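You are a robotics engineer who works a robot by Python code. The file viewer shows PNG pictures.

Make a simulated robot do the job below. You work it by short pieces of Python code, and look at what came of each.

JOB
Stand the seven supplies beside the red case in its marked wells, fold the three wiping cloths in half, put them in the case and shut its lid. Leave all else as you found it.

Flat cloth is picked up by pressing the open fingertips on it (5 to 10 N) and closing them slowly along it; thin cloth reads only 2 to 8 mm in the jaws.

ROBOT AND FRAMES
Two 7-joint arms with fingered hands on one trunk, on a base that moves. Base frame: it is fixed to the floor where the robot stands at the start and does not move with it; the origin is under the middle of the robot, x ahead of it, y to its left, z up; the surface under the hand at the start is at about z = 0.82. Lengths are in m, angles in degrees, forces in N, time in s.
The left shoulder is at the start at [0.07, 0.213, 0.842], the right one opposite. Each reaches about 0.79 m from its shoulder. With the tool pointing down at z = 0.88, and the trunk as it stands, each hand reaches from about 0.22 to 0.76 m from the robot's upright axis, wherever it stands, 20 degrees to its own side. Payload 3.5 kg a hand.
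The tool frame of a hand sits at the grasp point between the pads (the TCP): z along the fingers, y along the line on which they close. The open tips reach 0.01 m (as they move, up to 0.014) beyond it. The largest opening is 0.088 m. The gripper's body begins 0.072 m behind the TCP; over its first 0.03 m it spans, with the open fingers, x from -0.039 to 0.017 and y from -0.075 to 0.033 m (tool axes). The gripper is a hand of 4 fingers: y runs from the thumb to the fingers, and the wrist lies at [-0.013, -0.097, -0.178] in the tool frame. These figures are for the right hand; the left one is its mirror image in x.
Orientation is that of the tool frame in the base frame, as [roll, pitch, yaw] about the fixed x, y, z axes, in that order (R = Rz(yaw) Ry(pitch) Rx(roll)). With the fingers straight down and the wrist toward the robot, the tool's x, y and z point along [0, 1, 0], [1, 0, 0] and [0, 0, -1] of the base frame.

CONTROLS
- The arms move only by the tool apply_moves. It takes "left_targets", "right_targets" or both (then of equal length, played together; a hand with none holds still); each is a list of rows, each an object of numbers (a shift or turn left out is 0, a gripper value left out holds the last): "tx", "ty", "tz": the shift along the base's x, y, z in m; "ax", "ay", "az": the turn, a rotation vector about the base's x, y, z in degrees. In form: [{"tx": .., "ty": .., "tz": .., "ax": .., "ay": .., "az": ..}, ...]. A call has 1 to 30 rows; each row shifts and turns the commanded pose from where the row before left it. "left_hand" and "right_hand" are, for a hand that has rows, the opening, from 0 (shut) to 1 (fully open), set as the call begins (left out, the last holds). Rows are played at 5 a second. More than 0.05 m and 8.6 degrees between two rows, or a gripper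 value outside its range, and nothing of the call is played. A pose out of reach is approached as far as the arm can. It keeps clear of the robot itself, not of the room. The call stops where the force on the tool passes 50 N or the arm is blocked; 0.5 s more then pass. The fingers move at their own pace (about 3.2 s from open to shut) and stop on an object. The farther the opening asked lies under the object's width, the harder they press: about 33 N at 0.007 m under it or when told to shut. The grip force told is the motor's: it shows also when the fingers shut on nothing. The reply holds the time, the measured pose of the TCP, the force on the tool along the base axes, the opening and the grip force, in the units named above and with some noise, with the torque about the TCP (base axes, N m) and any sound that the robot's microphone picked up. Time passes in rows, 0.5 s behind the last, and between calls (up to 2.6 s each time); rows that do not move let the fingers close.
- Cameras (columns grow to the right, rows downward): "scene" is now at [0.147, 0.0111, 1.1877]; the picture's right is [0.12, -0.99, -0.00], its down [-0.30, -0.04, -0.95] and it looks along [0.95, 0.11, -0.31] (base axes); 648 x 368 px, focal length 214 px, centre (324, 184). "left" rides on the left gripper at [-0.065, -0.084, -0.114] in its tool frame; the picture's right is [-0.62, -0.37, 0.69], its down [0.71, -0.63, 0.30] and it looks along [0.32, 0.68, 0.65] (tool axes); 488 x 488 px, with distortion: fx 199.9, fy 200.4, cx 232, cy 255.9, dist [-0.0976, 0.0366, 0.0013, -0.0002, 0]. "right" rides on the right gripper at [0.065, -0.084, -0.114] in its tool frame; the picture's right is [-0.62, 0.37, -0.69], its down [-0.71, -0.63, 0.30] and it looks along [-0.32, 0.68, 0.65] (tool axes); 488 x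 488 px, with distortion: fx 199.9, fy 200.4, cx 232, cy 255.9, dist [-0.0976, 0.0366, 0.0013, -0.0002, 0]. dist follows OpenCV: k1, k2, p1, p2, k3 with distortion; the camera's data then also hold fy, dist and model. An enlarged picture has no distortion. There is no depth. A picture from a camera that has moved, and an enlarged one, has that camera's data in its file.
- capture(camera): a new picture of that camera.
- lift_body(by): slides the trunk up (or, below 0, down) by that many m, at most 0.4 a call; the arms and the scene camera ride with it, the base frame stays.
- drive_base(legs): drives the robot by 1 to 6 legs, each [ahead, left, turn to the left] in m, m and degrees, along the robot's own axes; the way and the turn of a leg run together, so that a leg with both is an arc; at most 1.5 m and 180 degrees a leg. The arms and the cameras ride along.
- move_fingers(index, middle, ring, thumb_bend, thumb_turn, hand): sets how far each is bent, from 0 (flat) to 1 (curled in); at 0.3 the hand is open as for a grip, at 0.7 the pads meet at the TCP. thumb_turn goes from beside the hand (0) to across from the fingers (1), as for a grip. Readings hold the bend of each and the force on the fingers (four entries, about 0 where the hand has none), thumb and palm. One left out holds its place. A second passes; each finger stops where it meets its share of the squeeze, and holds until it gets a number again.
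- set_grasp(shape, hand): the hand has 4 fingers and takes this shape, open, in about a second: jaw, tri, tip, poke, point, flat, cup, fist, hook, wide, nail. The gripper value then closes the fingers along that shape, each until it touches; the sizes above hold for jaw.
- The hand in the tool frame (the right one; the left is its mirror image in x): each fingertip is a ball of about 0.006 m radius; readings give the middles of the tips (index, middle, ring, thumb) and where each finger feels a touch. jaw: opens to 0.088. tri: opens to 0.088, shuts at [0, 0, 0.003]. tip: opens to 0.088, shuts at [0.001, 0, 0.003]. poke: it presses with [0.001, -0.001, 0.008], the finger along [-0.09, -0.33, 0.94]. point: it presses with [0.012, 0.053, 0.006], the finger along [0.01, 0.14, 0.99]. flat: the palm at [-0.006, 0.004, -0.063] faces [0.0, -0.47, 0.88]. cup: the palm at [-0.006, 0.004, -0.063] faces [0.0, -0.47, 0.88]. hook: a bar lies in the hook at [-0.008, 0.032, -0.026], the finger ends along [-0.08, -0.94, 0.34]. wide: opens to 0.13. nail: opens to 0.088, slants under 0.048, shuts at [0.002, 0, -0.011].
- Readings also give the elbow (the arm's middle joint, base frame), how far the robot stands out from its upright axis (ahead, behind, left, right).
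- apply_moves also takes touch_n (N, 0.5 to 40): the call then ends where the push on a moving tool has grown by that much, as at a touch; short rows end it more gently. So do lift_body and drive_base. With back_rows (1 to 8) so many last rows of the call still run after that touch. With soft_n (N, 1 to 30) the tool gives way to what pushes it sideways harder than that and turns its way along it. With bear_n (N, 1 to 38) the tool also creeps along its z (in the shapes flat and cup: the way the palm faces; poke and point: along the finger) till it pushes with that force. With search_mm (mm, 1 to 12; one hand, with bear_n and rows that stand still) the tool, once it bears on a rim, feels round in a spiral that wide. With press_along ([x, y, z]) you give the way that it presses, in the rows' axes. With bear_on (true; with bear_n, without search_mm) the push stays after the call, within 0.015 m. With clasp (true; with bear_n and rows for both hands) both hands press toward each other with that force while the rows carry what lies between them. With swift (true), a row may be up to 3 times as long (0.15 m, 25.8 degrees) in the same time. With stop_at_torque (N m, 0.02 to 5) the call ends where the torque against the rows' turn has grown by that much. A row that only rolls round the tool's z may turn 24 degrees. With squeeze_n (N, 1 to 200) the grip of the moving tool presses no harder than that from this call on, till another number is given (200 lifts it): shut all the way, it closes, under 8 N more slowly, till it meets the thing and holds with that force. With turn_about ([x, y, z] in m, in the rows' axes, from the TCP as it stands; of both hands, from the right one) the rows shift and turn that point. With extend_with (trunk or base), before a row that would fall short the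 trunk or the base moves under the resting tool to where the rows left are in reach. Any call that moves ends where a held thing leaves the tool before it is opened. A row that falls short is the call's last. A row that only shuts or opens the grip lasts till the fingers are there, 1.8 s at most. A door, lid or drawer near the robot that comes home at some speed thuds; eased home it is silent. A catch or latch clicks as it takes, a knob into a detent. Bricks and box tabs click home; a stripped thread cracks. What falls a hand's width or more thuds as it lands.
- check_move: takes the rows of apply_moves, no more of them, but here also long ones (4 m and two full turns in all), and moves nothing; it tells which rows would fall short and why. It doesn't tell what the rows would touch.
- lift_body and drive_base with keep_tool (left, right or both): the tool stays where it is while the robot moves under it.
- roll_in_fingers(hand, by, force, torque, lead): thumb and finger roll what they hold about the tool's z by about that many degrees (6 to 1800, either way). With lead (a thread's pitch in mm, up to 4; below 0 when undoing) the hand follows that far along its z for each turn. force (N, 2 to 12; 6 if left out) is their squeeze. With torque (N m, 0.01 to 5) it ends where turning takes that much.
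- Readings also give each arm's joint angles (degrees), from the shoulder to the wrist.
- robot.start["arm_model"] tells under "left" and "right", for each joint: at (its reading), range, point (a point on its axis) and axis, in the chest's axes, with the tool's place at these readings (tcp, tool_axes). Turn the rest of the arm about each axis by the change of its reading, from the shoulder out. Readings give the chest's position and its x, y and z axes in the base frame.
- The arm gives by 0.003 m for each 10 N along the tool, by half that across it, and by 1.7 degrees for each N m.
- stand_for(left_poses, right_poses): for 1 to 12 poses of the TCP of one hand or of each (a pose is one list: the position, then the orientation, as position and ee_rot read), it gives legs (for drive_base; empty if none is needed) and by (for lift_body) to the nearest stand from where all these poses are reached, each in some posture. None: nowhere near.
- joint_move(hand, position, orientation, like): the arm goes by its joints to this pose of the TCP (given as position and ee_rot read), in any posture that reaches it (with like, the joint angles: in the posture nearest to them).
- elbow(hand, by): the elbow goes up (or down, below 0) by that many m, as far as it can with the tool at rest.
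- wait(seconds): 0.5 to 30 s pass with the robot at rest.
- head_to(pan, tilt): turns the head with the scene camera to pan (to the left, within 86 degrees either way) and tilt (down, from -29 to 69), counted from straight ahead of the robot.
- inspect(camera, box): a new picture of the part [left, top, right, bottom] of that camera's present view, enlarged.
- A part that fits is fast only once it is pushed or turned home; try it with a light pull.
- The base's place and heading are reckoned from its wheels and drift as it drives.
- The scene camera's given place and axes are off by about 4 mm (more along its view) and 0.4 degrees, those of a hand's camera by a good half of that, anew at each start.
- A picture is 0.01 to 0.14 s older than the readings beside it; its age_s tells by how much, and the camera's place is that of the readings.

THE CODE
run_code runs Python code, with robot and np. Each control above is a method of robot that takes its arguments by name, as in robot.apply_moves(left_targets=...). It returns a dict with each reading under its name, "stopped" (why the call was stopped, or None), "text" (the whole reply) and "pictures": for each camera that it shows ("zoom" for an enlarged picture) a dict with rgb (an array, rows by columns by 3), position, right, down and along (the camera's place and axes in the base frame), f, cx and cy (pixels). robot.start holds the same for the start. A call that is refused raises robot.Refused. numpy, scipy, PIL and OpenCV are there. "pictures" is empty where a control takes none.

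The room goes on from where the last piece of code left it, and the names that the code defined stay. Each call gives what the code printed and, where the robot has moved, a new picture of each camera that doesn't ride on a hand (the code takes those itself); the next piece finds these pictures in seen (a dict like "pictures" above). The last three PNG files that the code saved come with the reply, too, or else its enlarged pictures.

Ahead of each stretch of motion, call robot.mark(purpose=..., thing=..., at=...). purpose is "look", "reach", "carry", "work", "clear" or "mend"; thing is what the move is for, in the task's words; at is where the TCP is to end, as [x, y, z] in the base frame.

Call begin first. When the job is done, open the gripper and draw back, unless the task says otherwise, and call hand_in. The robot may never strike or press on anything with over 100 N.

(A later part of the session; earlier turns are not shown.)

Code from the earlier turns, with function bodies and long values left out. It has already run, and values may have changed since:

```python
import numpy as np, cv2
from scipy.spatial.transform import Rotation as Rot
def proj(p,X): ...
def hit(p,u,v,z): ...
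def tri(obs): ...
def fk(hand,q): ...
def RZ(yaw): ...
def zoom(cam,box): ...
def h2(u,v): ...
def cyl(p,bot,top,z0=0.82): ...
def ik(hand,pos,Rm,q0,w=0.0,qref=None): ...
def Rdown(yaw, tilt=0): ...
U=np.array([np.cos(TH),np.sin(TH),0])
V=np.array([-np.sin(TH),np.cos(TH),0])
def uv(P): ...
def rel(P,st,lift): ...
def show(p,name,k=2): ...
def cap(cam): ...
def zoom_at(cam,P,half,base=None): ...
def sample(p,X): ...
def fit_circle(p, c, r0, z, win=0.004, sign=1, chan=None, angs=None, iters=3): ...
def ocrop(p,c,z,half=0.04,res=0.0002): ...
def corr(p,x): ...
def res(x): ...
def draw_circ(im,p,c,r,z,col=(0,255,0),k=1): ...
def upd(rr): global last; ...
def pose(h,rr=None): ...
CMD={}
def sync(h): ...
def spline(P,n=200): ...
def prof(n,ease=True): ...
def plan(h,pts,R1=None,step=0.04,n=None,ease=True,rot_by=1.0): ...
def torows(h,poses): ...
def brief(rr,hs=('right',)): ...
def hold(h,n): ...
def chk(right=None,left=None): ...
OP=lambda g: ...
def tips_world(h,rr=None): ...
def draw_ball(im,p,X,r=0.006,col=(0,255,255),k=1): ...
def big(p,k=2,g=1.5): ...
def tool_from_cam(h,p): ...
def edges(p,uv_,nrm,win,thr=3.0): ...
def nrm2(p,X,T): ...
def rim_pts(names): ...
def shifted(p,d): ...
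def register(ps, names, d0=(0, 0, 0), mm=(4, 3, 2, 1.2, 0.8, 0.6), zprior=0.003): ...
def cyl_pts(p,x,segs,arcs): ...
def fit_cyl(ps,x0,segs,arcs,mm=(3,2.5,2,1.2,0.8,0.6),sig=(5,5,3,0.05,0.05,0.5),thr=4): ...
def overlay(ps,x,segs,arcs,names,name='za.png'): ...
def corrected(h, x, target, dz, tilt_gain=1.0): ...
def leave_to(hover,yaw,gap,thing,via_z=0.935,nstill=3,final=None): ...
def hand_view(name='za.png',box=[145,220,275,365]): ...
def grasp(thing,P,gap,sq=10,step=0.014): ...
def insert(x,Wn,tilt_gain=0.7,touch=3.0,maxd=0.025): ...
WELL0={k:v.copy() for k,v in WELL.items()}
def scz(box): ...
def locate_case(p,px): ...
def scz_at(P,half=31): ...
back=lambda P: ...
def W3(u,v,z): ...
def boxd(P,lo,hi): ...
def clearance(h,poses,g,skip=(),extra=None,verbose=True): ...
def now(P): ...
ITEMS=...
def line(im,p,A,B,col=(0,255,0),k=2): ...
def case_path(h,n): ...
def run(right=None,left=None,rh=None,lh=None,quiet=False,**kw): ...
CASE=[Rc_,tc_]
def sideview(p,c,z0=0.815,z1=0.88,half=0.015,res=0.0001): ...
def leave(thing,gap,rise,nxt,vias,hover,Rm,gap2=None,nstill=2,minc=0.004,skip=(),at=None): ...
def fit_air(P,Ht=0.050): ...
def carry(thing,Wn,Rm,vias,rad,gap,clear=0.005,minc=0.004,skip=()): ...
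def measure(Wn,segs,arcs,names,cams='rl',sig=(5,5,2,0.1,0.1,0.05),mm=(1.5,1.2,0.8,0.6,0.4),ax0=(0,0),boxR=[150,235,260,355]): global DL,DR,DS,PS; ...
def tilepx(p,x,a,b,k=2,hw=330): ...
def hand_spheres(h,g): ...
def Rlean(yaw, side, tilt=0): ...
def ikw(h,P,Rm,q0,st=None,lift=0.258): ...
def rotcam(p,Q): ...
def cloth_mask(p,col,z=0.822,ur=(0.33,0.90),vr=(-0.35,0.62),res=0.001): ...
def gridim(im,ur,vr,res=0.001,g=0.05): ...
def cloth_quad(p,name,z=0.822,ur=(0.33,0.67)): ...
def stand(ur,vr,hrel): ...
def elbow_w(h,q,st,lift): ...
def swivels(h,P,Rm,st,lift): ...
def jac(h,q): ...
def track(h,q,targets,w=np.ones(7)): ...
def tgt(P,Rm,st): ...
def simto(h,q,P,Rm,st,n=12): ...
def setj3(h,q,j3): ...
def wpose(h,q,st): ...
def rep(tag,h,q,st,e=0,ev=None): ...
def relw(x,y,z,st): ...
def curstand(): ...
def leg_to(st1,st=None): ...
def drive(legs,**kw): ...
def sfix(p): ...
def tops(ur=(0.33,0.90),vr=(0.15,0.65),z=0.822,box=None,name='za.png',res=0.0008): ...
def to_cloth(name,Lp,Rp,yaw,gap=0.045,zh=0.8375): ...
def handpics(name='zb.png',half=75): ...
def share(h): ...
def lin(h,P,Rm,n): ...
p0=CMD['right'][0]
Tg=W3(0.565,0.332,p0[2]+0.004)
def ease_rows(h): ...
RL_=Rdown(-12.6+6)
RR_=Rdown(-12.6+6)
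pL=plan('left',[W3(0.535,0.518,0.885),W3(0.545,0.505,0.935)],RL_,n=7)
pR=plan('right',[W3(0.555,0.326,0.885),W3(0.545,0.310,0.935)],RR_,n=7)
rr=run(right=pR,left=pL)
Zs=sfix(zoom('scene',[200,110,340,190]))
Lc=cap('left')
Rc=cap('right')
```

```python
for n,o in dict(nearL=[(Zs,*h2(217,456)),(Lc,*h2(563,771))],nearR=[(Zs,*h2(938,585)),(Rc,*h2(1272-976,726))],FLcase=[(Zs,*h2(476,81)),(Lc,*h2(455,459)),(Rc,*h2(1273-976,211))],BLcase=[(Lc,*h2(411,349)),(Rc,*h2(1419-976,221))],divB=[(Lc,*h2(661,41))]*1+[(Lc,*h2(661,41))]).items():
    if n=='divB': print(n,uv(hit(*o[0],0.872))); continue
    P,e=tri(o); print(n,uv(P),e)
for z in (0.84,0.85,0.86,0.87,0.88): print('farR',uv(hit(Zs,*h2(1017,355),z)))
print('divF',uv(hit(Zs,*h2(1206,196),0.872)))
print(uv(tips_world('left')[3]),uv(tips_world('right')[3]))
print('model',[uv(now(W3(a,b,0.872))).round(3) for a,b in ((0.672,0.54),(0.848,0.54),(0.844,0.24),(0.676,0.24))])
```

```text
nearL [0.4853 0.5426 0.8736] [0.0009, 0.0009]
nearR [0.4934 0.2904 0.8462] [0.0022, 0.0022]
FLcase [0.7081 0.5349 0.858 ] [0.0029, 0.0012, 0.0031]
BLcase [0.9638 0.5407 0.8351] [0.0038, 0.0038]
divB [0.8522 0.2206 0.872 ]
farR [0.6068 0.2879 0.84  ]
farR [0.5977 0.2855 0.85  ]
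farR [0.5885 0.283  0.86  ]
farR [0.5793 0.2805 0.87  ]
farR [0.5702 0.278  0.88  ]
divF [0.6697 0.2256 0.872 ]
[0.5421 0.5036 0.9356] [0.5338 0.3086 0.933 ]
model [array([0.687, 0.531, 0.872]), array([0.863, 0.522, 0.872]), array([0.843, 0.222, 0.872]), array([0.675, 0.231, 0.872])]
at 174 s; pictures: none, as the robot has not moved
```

```python
robot.mark(purpose='carry',thing='yellow wiping cloth',at=list(W3(0.785,0.277,0.845)))
rr=run(right=plan('right',[W3(0.56,0.311,0.912)],n=3),left=plan('left',[W3(0.56,0.506,0.912)],n=3),quiet=True)
st=curstand(); d=W3(0.162,-0.022,0)
rr=drive([leg_to((st[0]+d[0],st[1]+d[1],st[2]))])
print(uv(pose('left')[0]),uv(pose('right')[0]))
def look(box=None):
    Zs=sfix(zoom_at('scene',(pose('left')[0]+pose('right')[0])/2-[0,0,0.03],48,seen_scene())) if box is None else sfix(zoom('scene',box)); show(big(Zs,2,1.3),'za.png',1)
    Lc=cap('left'); Rc=cap('right'); show(np.hstack([big(Lc,2,1.3),big(Rc,2,1.3)]),'zb.png',1); return Zs,Lc,Rc
def seen_scene(): return cap('scene')
Zs,Lc,Rc=look()
```

```text
t 177.1 stopped None
  left [0.8115, 0.3145, 0.9124] [179.9, 0.0, 83.5] F [-0.1, -0.6, -0.2] gap 0.009 grip 9.9 ff [0.1, 0.1, 0.0, 0.0, 0.0, 0.1] elbow [0.4609, 0.3451, 1.2468]
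  right [0.7677, 0.1242, 0.9126] [180.0, 0.0, 83.6] F [0.3, 0.4, 0.0] gap 0.0 grip 10.2 ff [0.0, 0.1, 0.0, 0.0, 0.0, 0.0] elbow [0.4991, -0.0458, 1.227]
 stand uv [0.1435 0.0998] 17.8 [0.1592, 0.0638, 5.2] left elbow [0.3745 0.4373 1.2468]
[0.7234 0.4839 0.9124] [0.7221 0.2887 0.9126]
at 177 s; pictures: scene, za.png, zb.png
```

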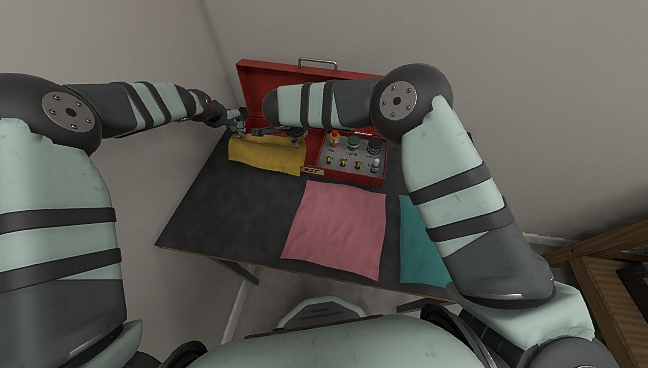

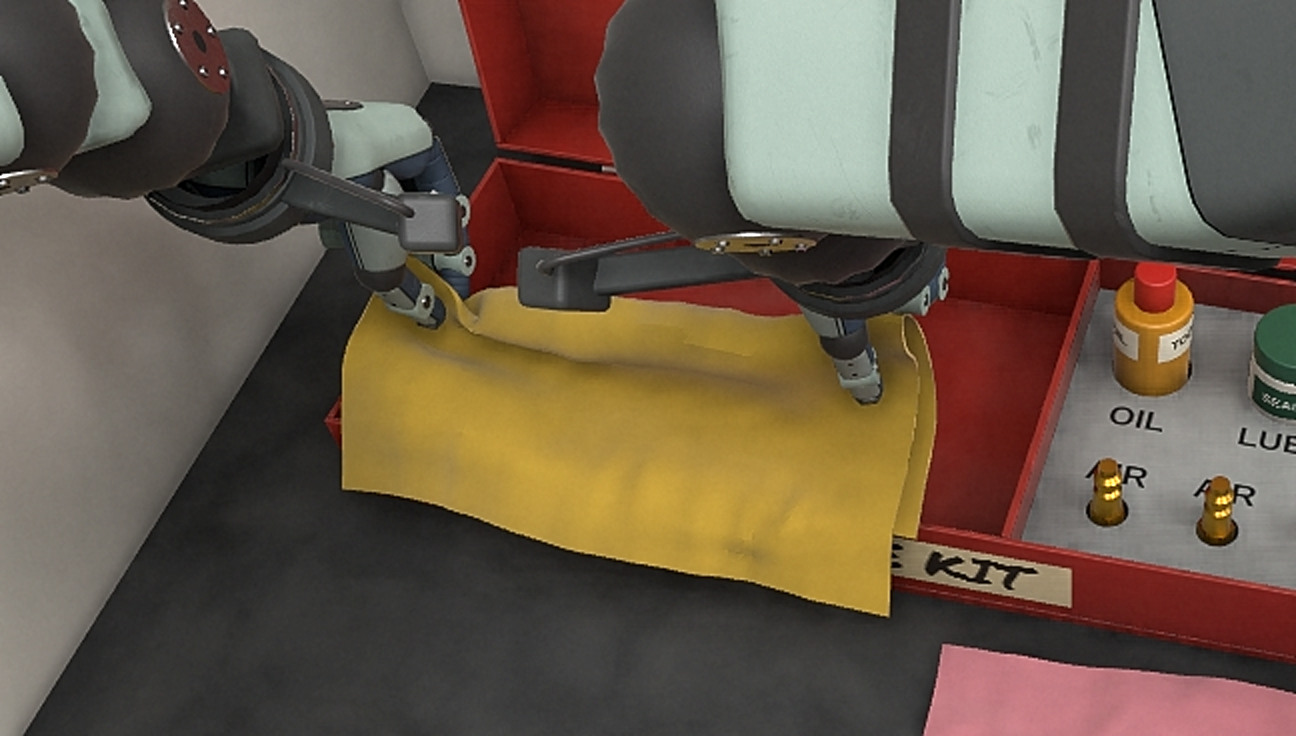

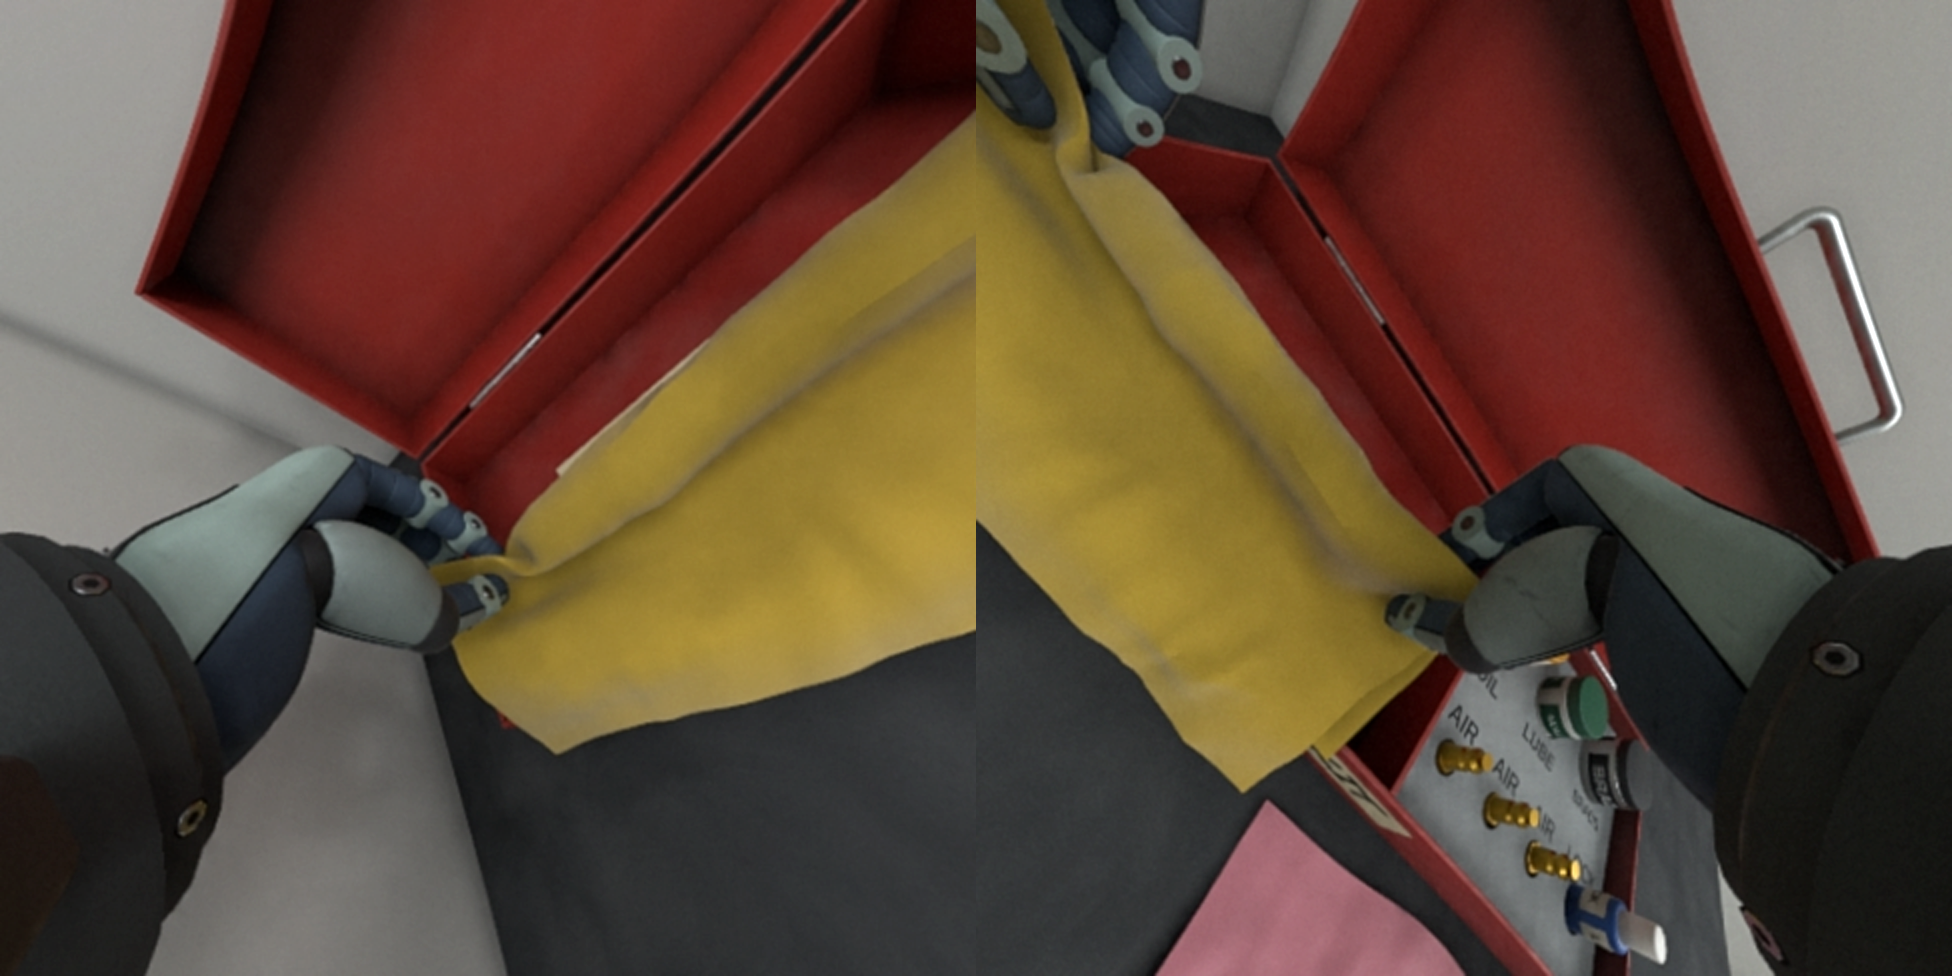

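```python
def recase(p,pts):
    ref=dict(FL=(0.672,0.540),BL=(0.848,0.540),divF=(0.676,0.240),divB=(0.844,0.240),FR=(0.672,0.025),BR=(0.848,0.025))
    A=np.array([W3(*ref[n],0)[:2] for n in pts]); B=np.array([hit(p,*h2(*pts[n]),0.872)[:2] for n in pts])
    a=A-A.mean(0); b=B-B.mean(0); t_=np.arctan2((a[:,0]*b[:,1]-a[:,1]*b[:,0]).sum(),(a*b).sum()); Rr=Rot.from_euler('z',t_).as_matrix()
    t=np.r_[B.mean(0),0]-Rr@np.r_[A.mean(0),0]; CASE[0],CASE[1]=Rr,t
    print('case turn',round(np.degrees(t_),2),'res',((A@Rr[:2,:2].T+t[:2]-B)*1000).round(1).tolist(),'compartment centre',uv(now(W3(0.76,0.389,0))))
    for n,(rad,top) in dict(oil=(0.018,0.905),lube=(0.021,0.885),brads=(0.024,0.885),airL=(0.007,0.88),airM=(0.007,0.88),airR=(0.007,0.88),lock=(0.011,0.901)).items(): ITEMS[n]=(now(WELL0[n]),rad,top)
    return np.degrees(t_)
thc=recase(Zs,dict(FL=(326,421),BL=(496,158),divF=(1005,536),divB=(1096,258)))
def C3(u,v,z): return now(W3(u,v,z))
def incase(P): return uv(CASE[0].T@(P-CASE[1]))
print(incase(pose('left')[0]),incase(pose('right')[0]))
for n,o in dict(nearL=[(Zs,*h2(342,489)),(Lc,*h2(556,753))],nearR=[(Zs,*h2(889,616)),(Rc,*h2(1243-976,793))],farR=[(Zs,*h2(918,537)),(Rc,*h2(1324-976,757))]).items():
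    P,e=tri(o); print(n,incase(P),e)
def lay_plan(uend=0.785,zend=0.846,vc=0.389,half=0.0975,tilt=0):
    out={}
    for h,sg in (('left',1),('right',-1)):
        v_=vc+sg*half; u0=incase(CMD[h][0])[0]
        out[h]=plan(h,[C3(u0+0.022,v_,zend+0.030),C3(uend-0.02,v_,zend+0.006),C3(uend,v_,zend)],Rdown(-12.6+thc+3,tilt),n=9)
    return out
P_=lay_plan()
clearance('left',P_['left'],0.03,skip=('table',)); clearance('right',P_['right'],0.03,skip=('table',)); chk(right=P_['right'],left=P_['left'])
```

```text
case turn -3.51 res [[0.1, 1.3], [0.1, 0.3], [-0.3, -0.8], [0.1, -0.8]] compartment centre [0.7639 0.3708 0.    ]
[0.7126 0.4995 0.9124] [0.7233 0.3045 0.9126]
nearL [0.6579 0.5364 0.8453] [0.0014, 0.0014]
nearR [0.6456 0.2815 0.8478] [0.0021, 0.0021]
farR [0.6691 0.2745 0.8722] [0.0013, 0.0013]
left clearance mm (row): {'backw': (12, 8), 'leftw': (17, 8), 'lid': (18, 8), 'front': (23, 2)}
right clearance mm (row): {'backw': (12, 8), 'lid': (18, 8), 'div': (18, 8)}
every row is in reach
left fingertips at the last pose, as now bent (base frame): [[0.886, 0.272, 0.843], [0.888, 0.287, 0.844], [0.88, 0.303, 0.901], [0.874, 0.281, 0.846]]
right fingertips at the last pose, as now bent (base frame): [[0.824, 0.102, 0.844], [0.824, 0.086, 0.844], [0.815, 0.075, 0.901], [0.813, 0.097, 0.844]]
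at 177 s; pictures: scene
```

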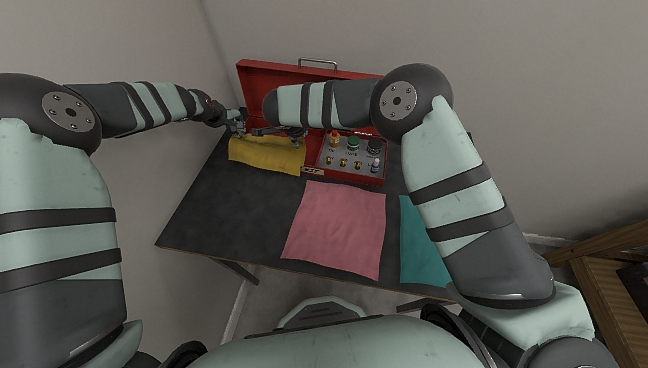

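```python
P_=lay_plan(uend=0.790,vc=0.385)
rr=run(right=P_['right'],left=P_['left'])
Zs,Lc,Rc=look()
```

```text
t 179.2 stopped None
  right [0.8271, 0.0895, 0.8461] [-179.9, 0.0, 76.8] F [0.2, 0.2, 0.4] gap 0.0 grip 10.4 ff [0.0, 0.0, 0.1, 0.0, 0.0, 0.1] elbow [0.5192, -0.031, 1.1531]
  left [0.8823, 0.2762, 0.8471] [179.9, 0.2, 77.1] F [-0.4, 0.2, 2.2] gap 0.0092 grip 10.2 ff [0.1, 0.0, 0.0, 0.0, 0.1, 0.0] elbow [0.506, 0.3099, 1.1209]
  > left joints allow a turn about the tool's z of: [10.0, -40.0]
  > right joints allow a turn about the tool's z of: [10.0, -90.0]
at 179 s; pictures: scene, za.png, zb.png
```

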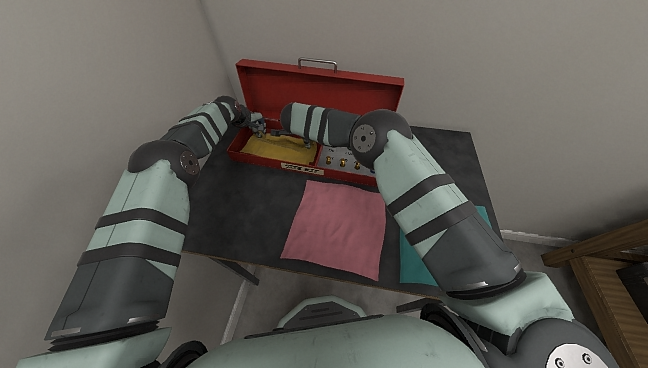

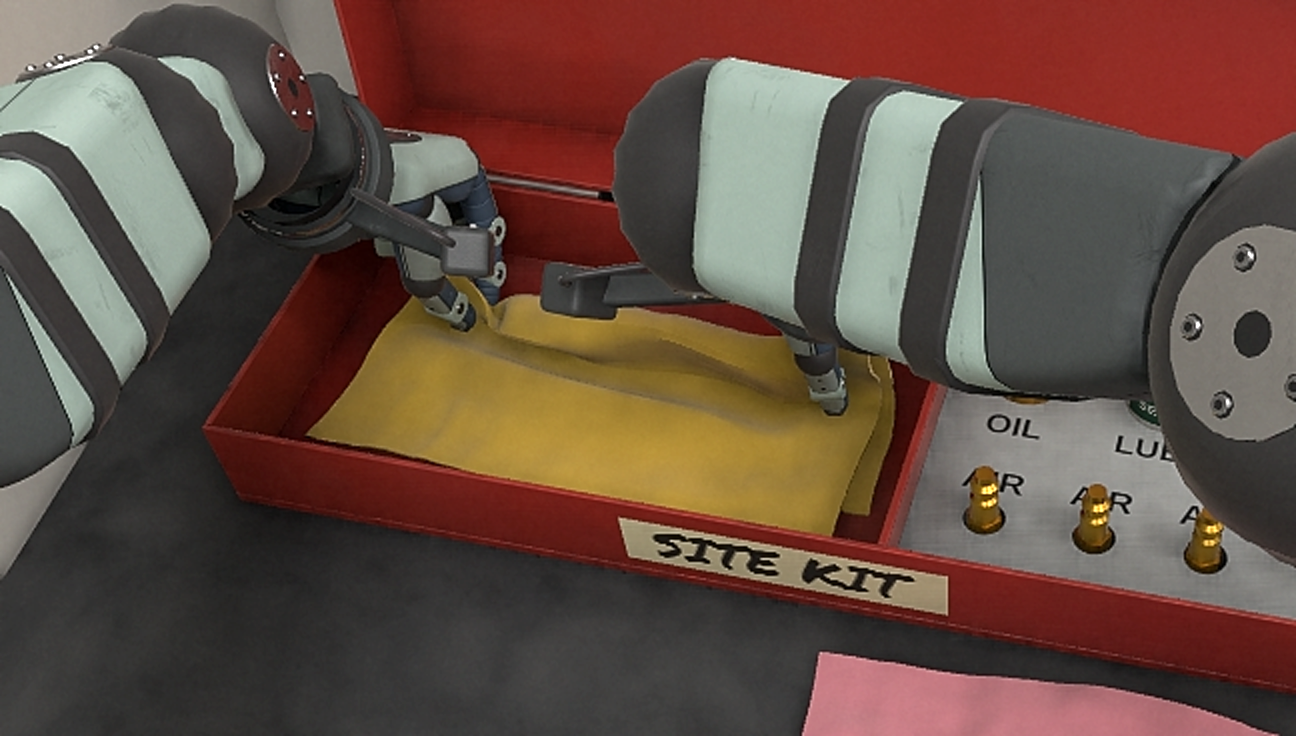

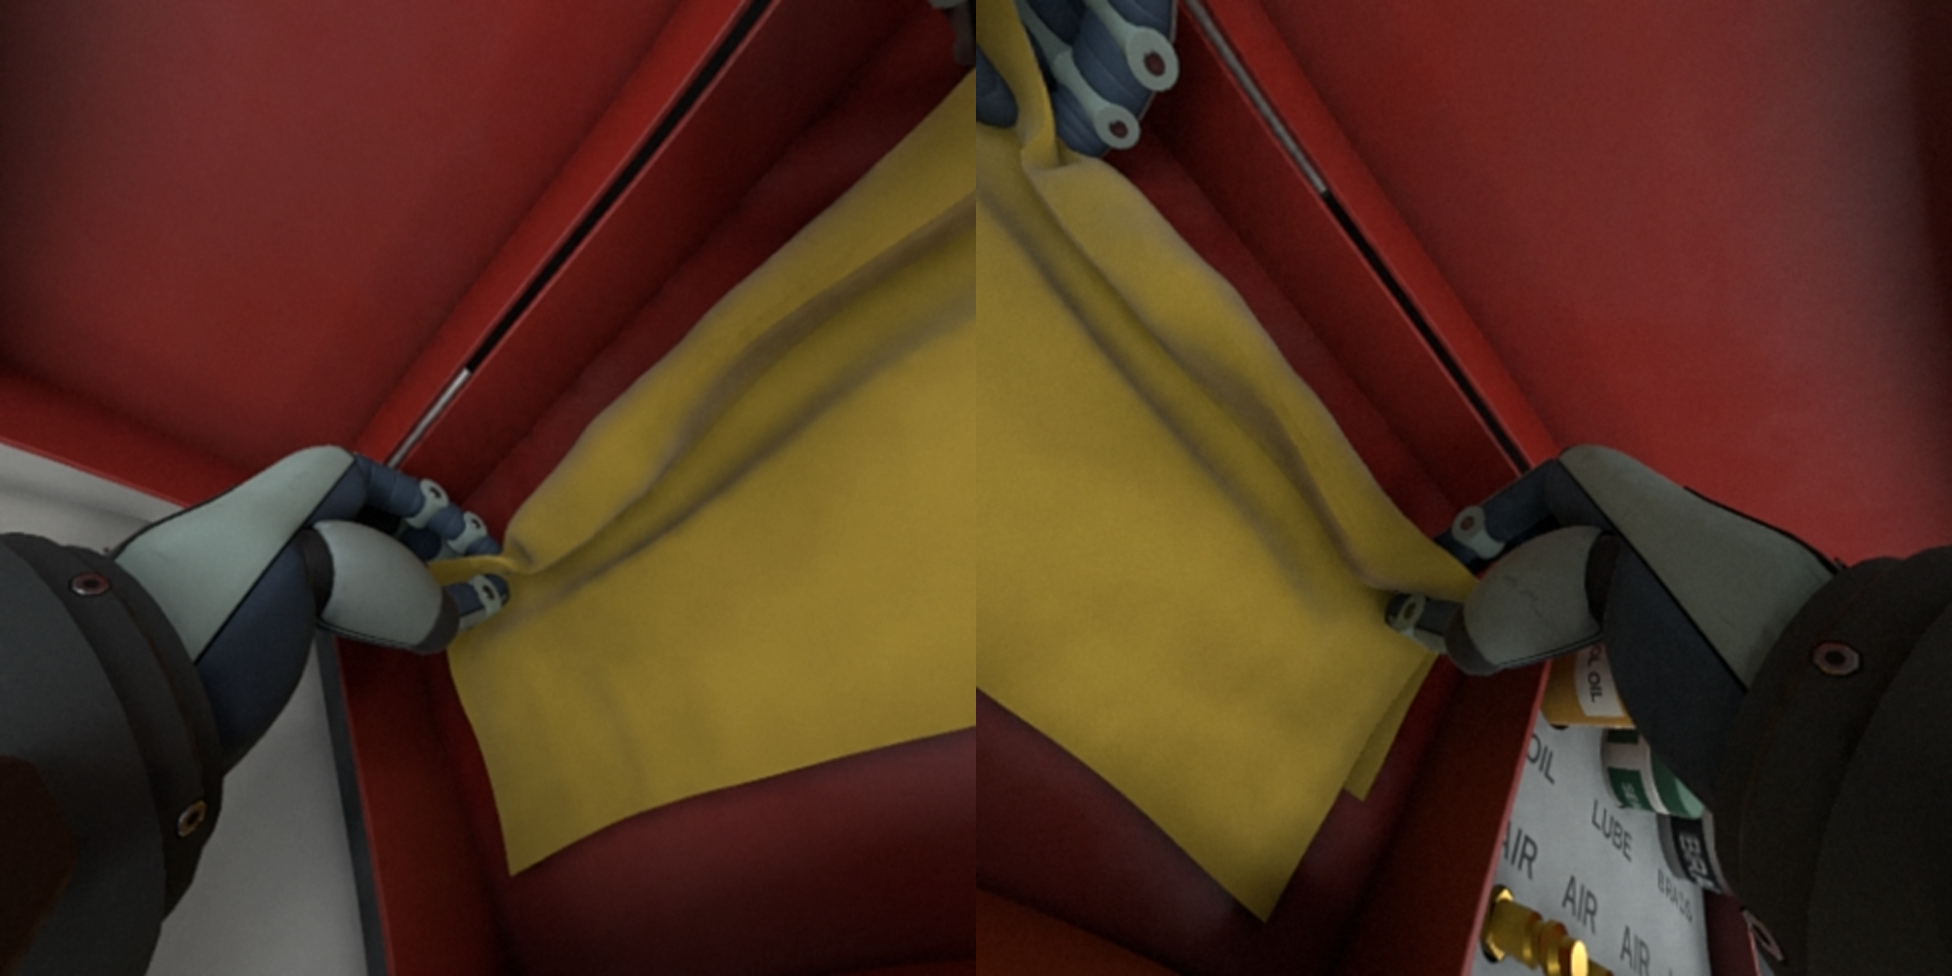

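```python
def let_go(name,gap=0.028,zup=0.925):
    robot.mark(purpose='clear',thing=name+' wiping cloth',at=list(CMD['right'][0]*[1,1,0]+[0,0,zup]))
    P={}
    for h in ('left','right'):
        p,Rm=CMD[h]; c=incase(p)
        P[h]=hold(h,3)+plan(h,[C3(c[0],c[1],c[2]+0.025),C3(c[0]-0.003,c[1],c[2]+0.05),C3(c[0]-0.04,c[1],zup)],Rdown(-12.6+6),n=7)
        clearance(h,P[h],gap,skip=('table',))
    return run(right=P['right'],left=P['left'],rh=OP(gap),lh=OP(gap))
rr=let_go('yellow')
Zs,Lc,Rc=look()
```

```text
left clearance mm (row): {'backw': (8, 0), 'lid': (14, 0), 'leftw': (21, 0)}
right clearance mm (row): {'backw': (8, 0), 'lid': (14, 0), 'div': (14, 0), 'plate': (29, 0)}
t 182.3 stopped None
  right [0.7892, 0.0999, 0.9252] [-180.0, 0.1, 83.2] F [0.6, -0.3, 0.2] gap 0.0274 grip 0.0 ff [0.1, 0.1, 0.0, 0.0, 0.0, 0.0] elbow [0.501, -0.058, 1.2309]
  left [0.8429, 0.2876, 0.9251] [179.9, 0.1, 83.3] F [0.3, -0.3, 0.0] gap 0.029 grip 0.1 ff [0.0, 0.0, 0.0, 0.0, 0.1, 0.0] elbow [0.476, 0.3221, 1.229]
  > left joints allow a turn about the tool's z of: [40.0, -50.0]
  > right joints allow a turn about the tool's z of: [20.0, -100.0]
at 182 s; pictures: scene, za.png, zb.png
```

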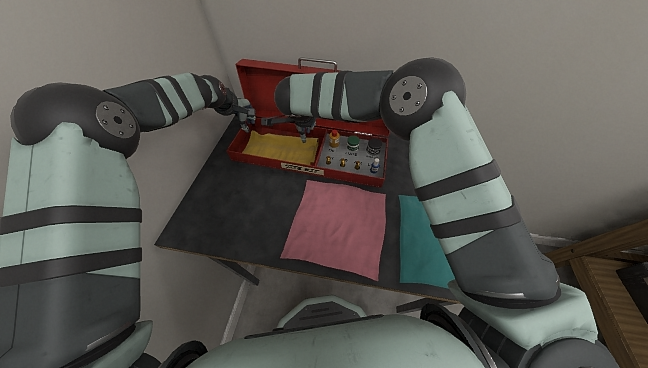

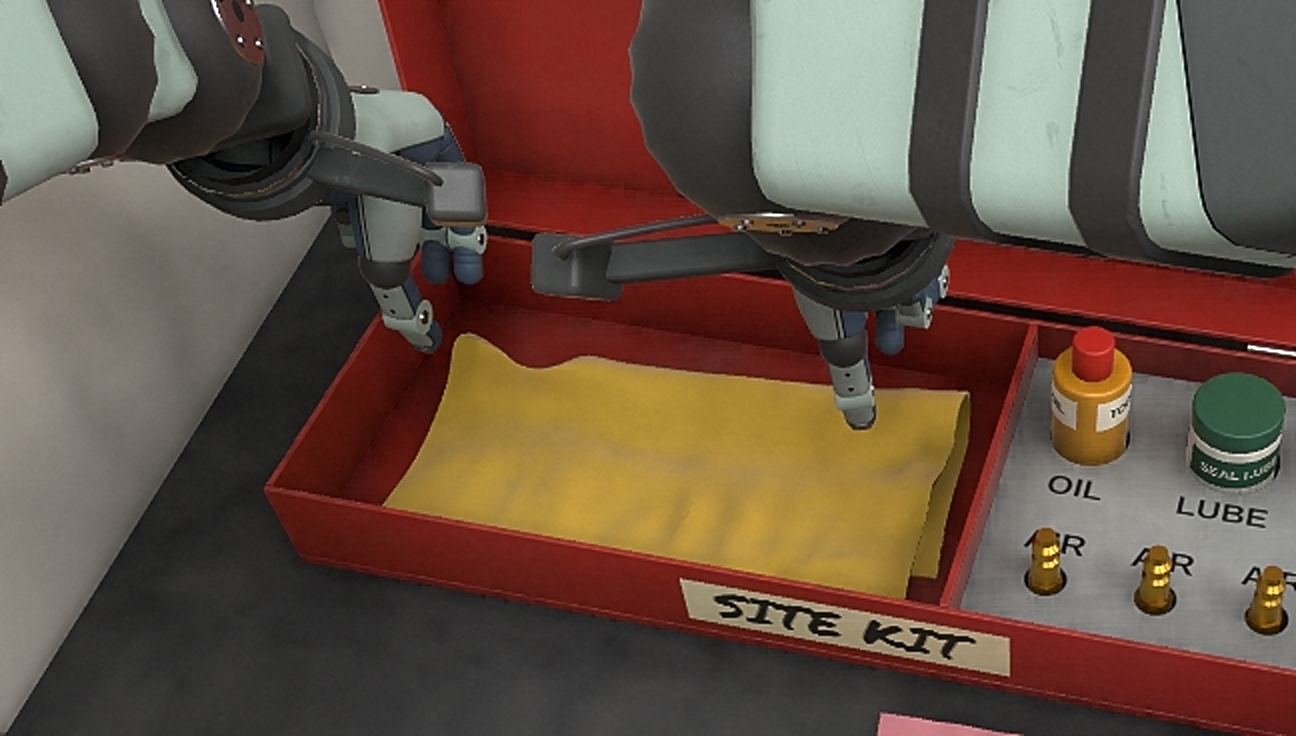

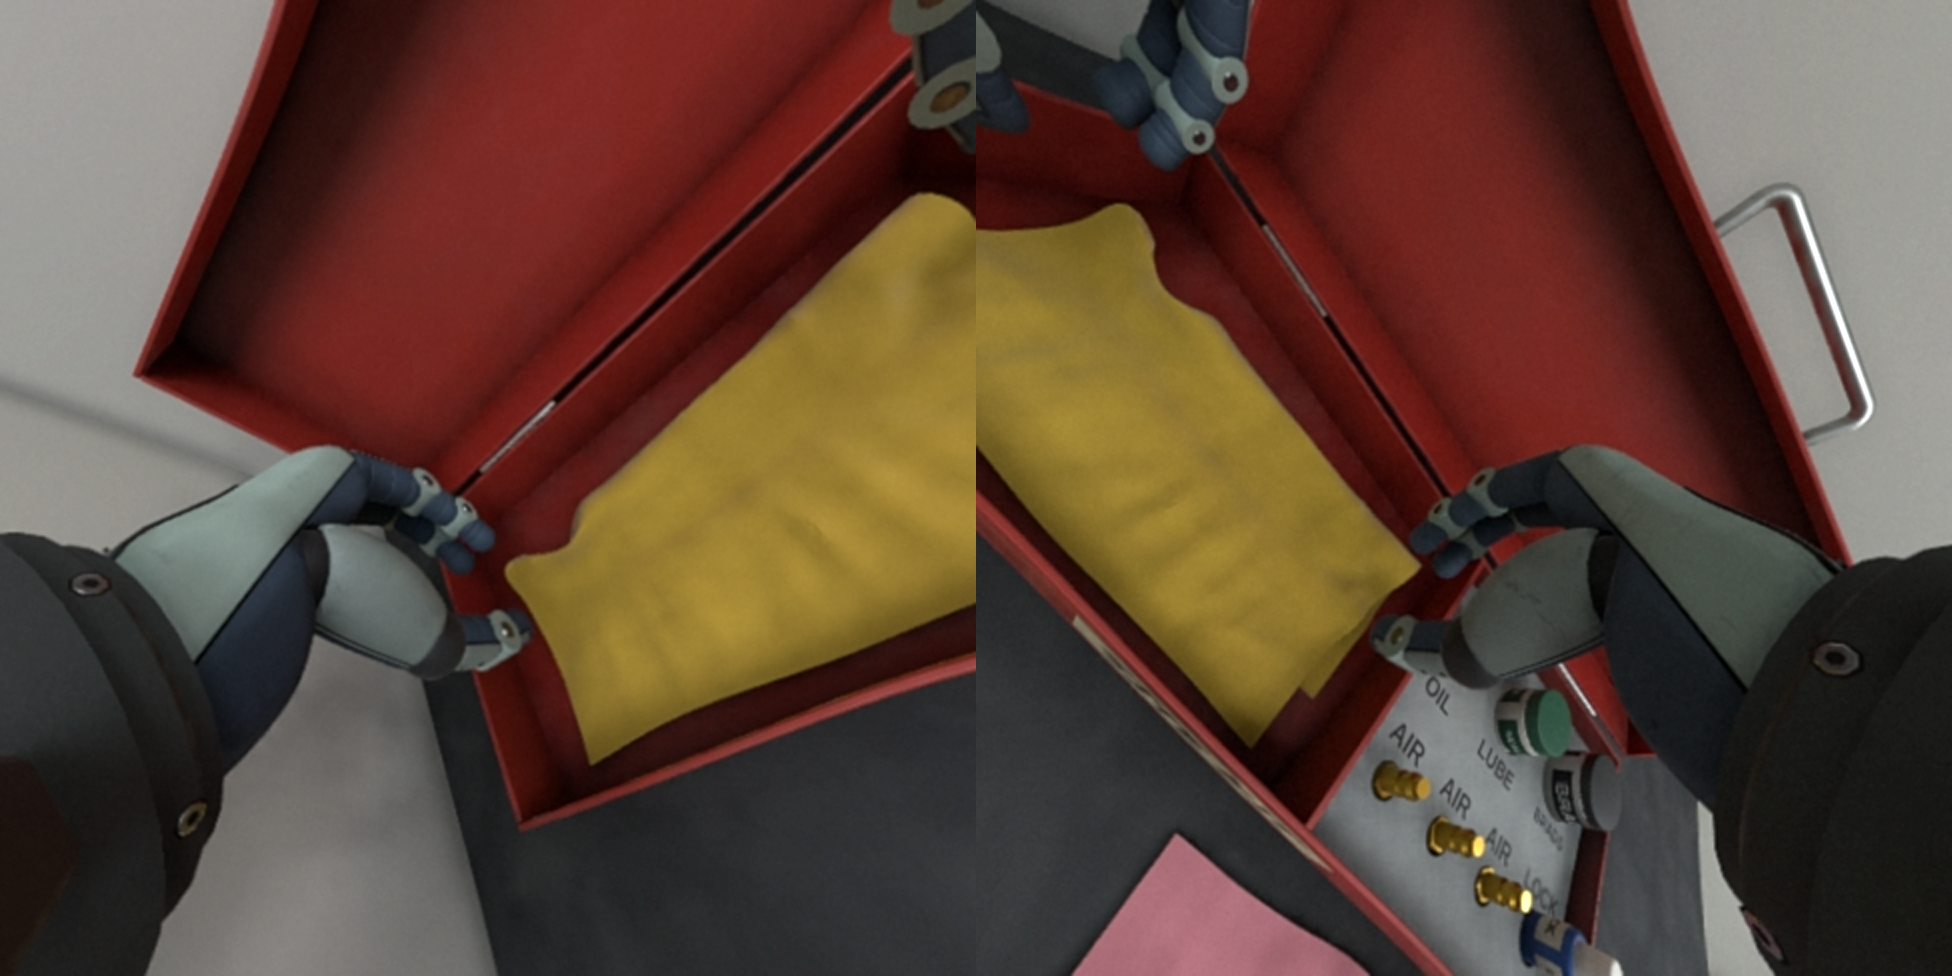

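```python
def case_ortho(p,z=0.833,ur=(0.66,0.86),vr=(0.22,0.555),res=0.0005,g=0.02):
    us=np.arange(ur[1],ur[0],-res); vs=np.arange(vr[1],vr[0],-res); VV,UU=np.meshgrid(vs,us)
    X=(UU.reshape(-1,1)*U+VV.reshape(-1,1)*V+np.array([0,0,z]))@CASE[0].T+CASE[1]; q=proj(p,X).astype(np.float32)
    im=cv2.remap(np.ascontiguousarray(p['rgb']),q[:,0].reshape(UU.shape),q[:,1].reshape(UU.shape),cv2.INTER_CUBIC)
    return gridim(np.clip(im*1.6,0,255).astype(np.uint8),ur,vr,res,g)
zl_=zoom('left',[230,80,488,400]); zr_=zoom('right',[0,90,250,400])
show(np.vstack([np.hstack([case_ortho(zl_),case_ortho(zr_)]),np.hstack([case_ortho(Zs),case_ortho(Zs,0.845)])]),'za.png',1)
for n,o in dict(foldL=[(Zs,*h2(466,335)),(Lc,*h2(508,566)),(Rc,*h2(1122-976,205))],foldR=[(Zs,*h2(969,393)),(Rc,*h2(1421-976,566))],lowR=[(Zs,*h2(936,577)),(Rc,*h2(1313-976,698))]).items():
    P,e=tri(o); print(n,incase(P),e)
```

```text
foldL [0.7933 0.5053 0.8595] [0.0022, 0.0019, 0.0005]
foldR [0.8171 0.2648 0.8541] [0.0025, 0.0025]
lowR [0.7235 0.2563 0.8329] [0.0023, 0.0023]
at 182 s; pictures: za.png
```

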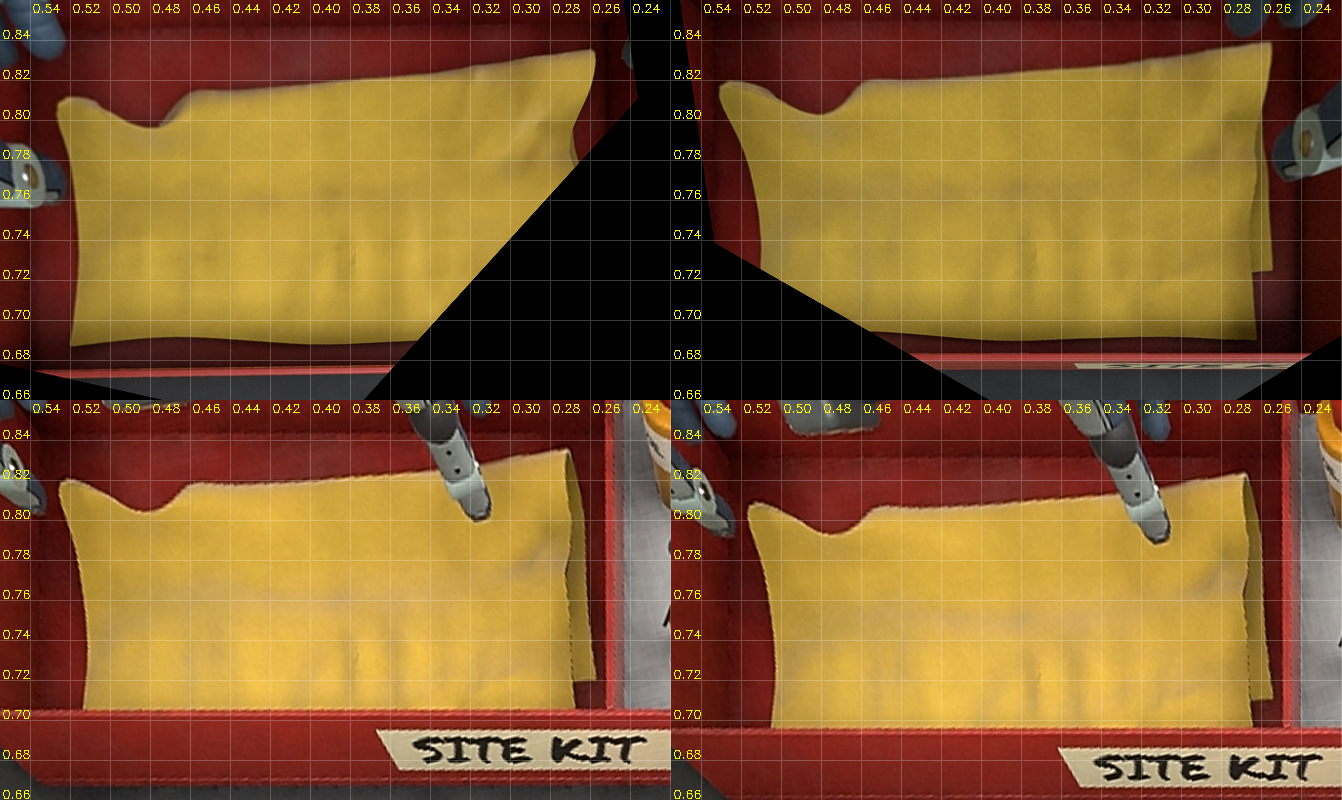

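```python
im=case_ortho(zr_,z=0.8745,ur=(0.655,0.70),vr=(0.22,0.40),res=0.0002,g=0.01); show(im,'za.png',1)
Rs=Rdown(-12.6+thc+3,6); gs=0.08; tho=np.array([0,-gs/2-0.006,0.002])
def thumb_at(u,v,z): return C3(u,v,z)-Rs@tho
pR=plan('right',[thumb_at(0.70,0.285,0.895),thumb_at(0.697,0.285,0.87),thumb_at(0.697,0.285,0.846)],Rs,n=10,rot_by=0.6)
clearance('right',pR+[(thumb_at(0.697,0.285,0.839),Rs),(thumb_at(0.722,0.285,0.839),Rs)],gs,skip=('table',)); chk(right=pR)
```

```text
right clearance mm (row): {'front': (6, 8), 'div': (14, 11), 'backw': (18, 11), 'lid': (24, 11), 'plate': (29, 11)}
every row is in reach
right fingertips at the last pose, as now bent (base frame): [[0.803, 0.105, 0.852], [0.8, 0.09, 0.852], [0.767, 0.084, 0.899], [0.762, 0.107, 0.848]]
at 182 s; pictures: scene, za.png
```

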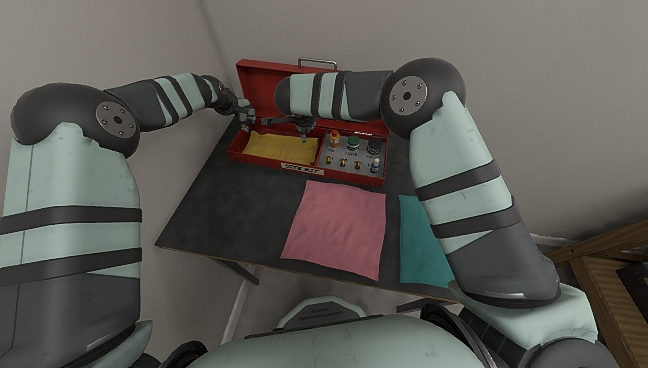

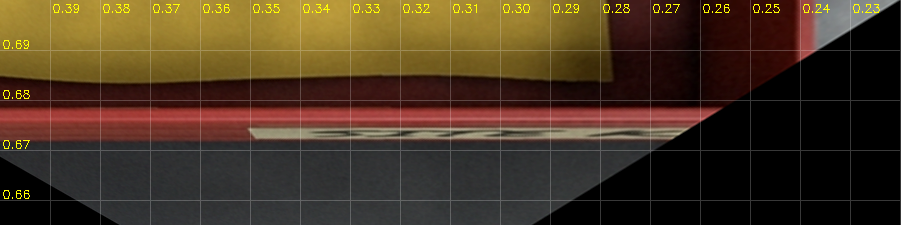

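```python
robot.mark(purpose='mend',thing='yellow wiping cloth',at=list(thumb_at(0.724,0.285,0.84)))
pR=plan('right',[thumb_at(0.702,0.285,0.895),thumb_at(0.699,0.285,0.87),thumb_at(0.699,0.285,0.844)],Rs,n=11,rot_by=0.6)
rr=run(right=pR,rh=OP(gs))
assert np.linalg.norm(rr['right_wrist_force'])<4
p0=CMD['right'][0]; du=CASE[0]@U
rr=run(right=hold('right',4)+[(p0+du*0.026*(i+1)/6,Rs) for i in range(6)],bear_n=5)
print(incase(tips_world('right')[3]))
Zs,Lc,Rc=look()
```

```text
t 184.8 stopped None
  right [0.7838, 0.1021, 0.8503] [173.9, 0.0, 77.0] F [0.3, -0.3, 0.2] gap 0.0787 grip 0.0 ff [0.1, 0.0, 0.1, 0.0, 0.0, 0.0] elbow [0.5111, -0.0331, 1.1871]
  > right joints allow a turn about the tool's z of: [20.0, -120.0]
t 187.3 stopped None
  right [0.8107, 0.0939, 0.8443] [174.1, 0.0, 76.9] F [1.0, -0.2, 4.5] gap 0.0799 grip 0.0 ff [0.0, 0.0, 0.1, 0.0, 0.0, 0.1] elbow [0.516, -0.032, 1.1701]
  > right joints allow a turn about the tool's z of: [20.0, -110.0]
[0.7262 0.2847 0.8368]
at 188 s; pictures: scene, za.png, zb.png
```

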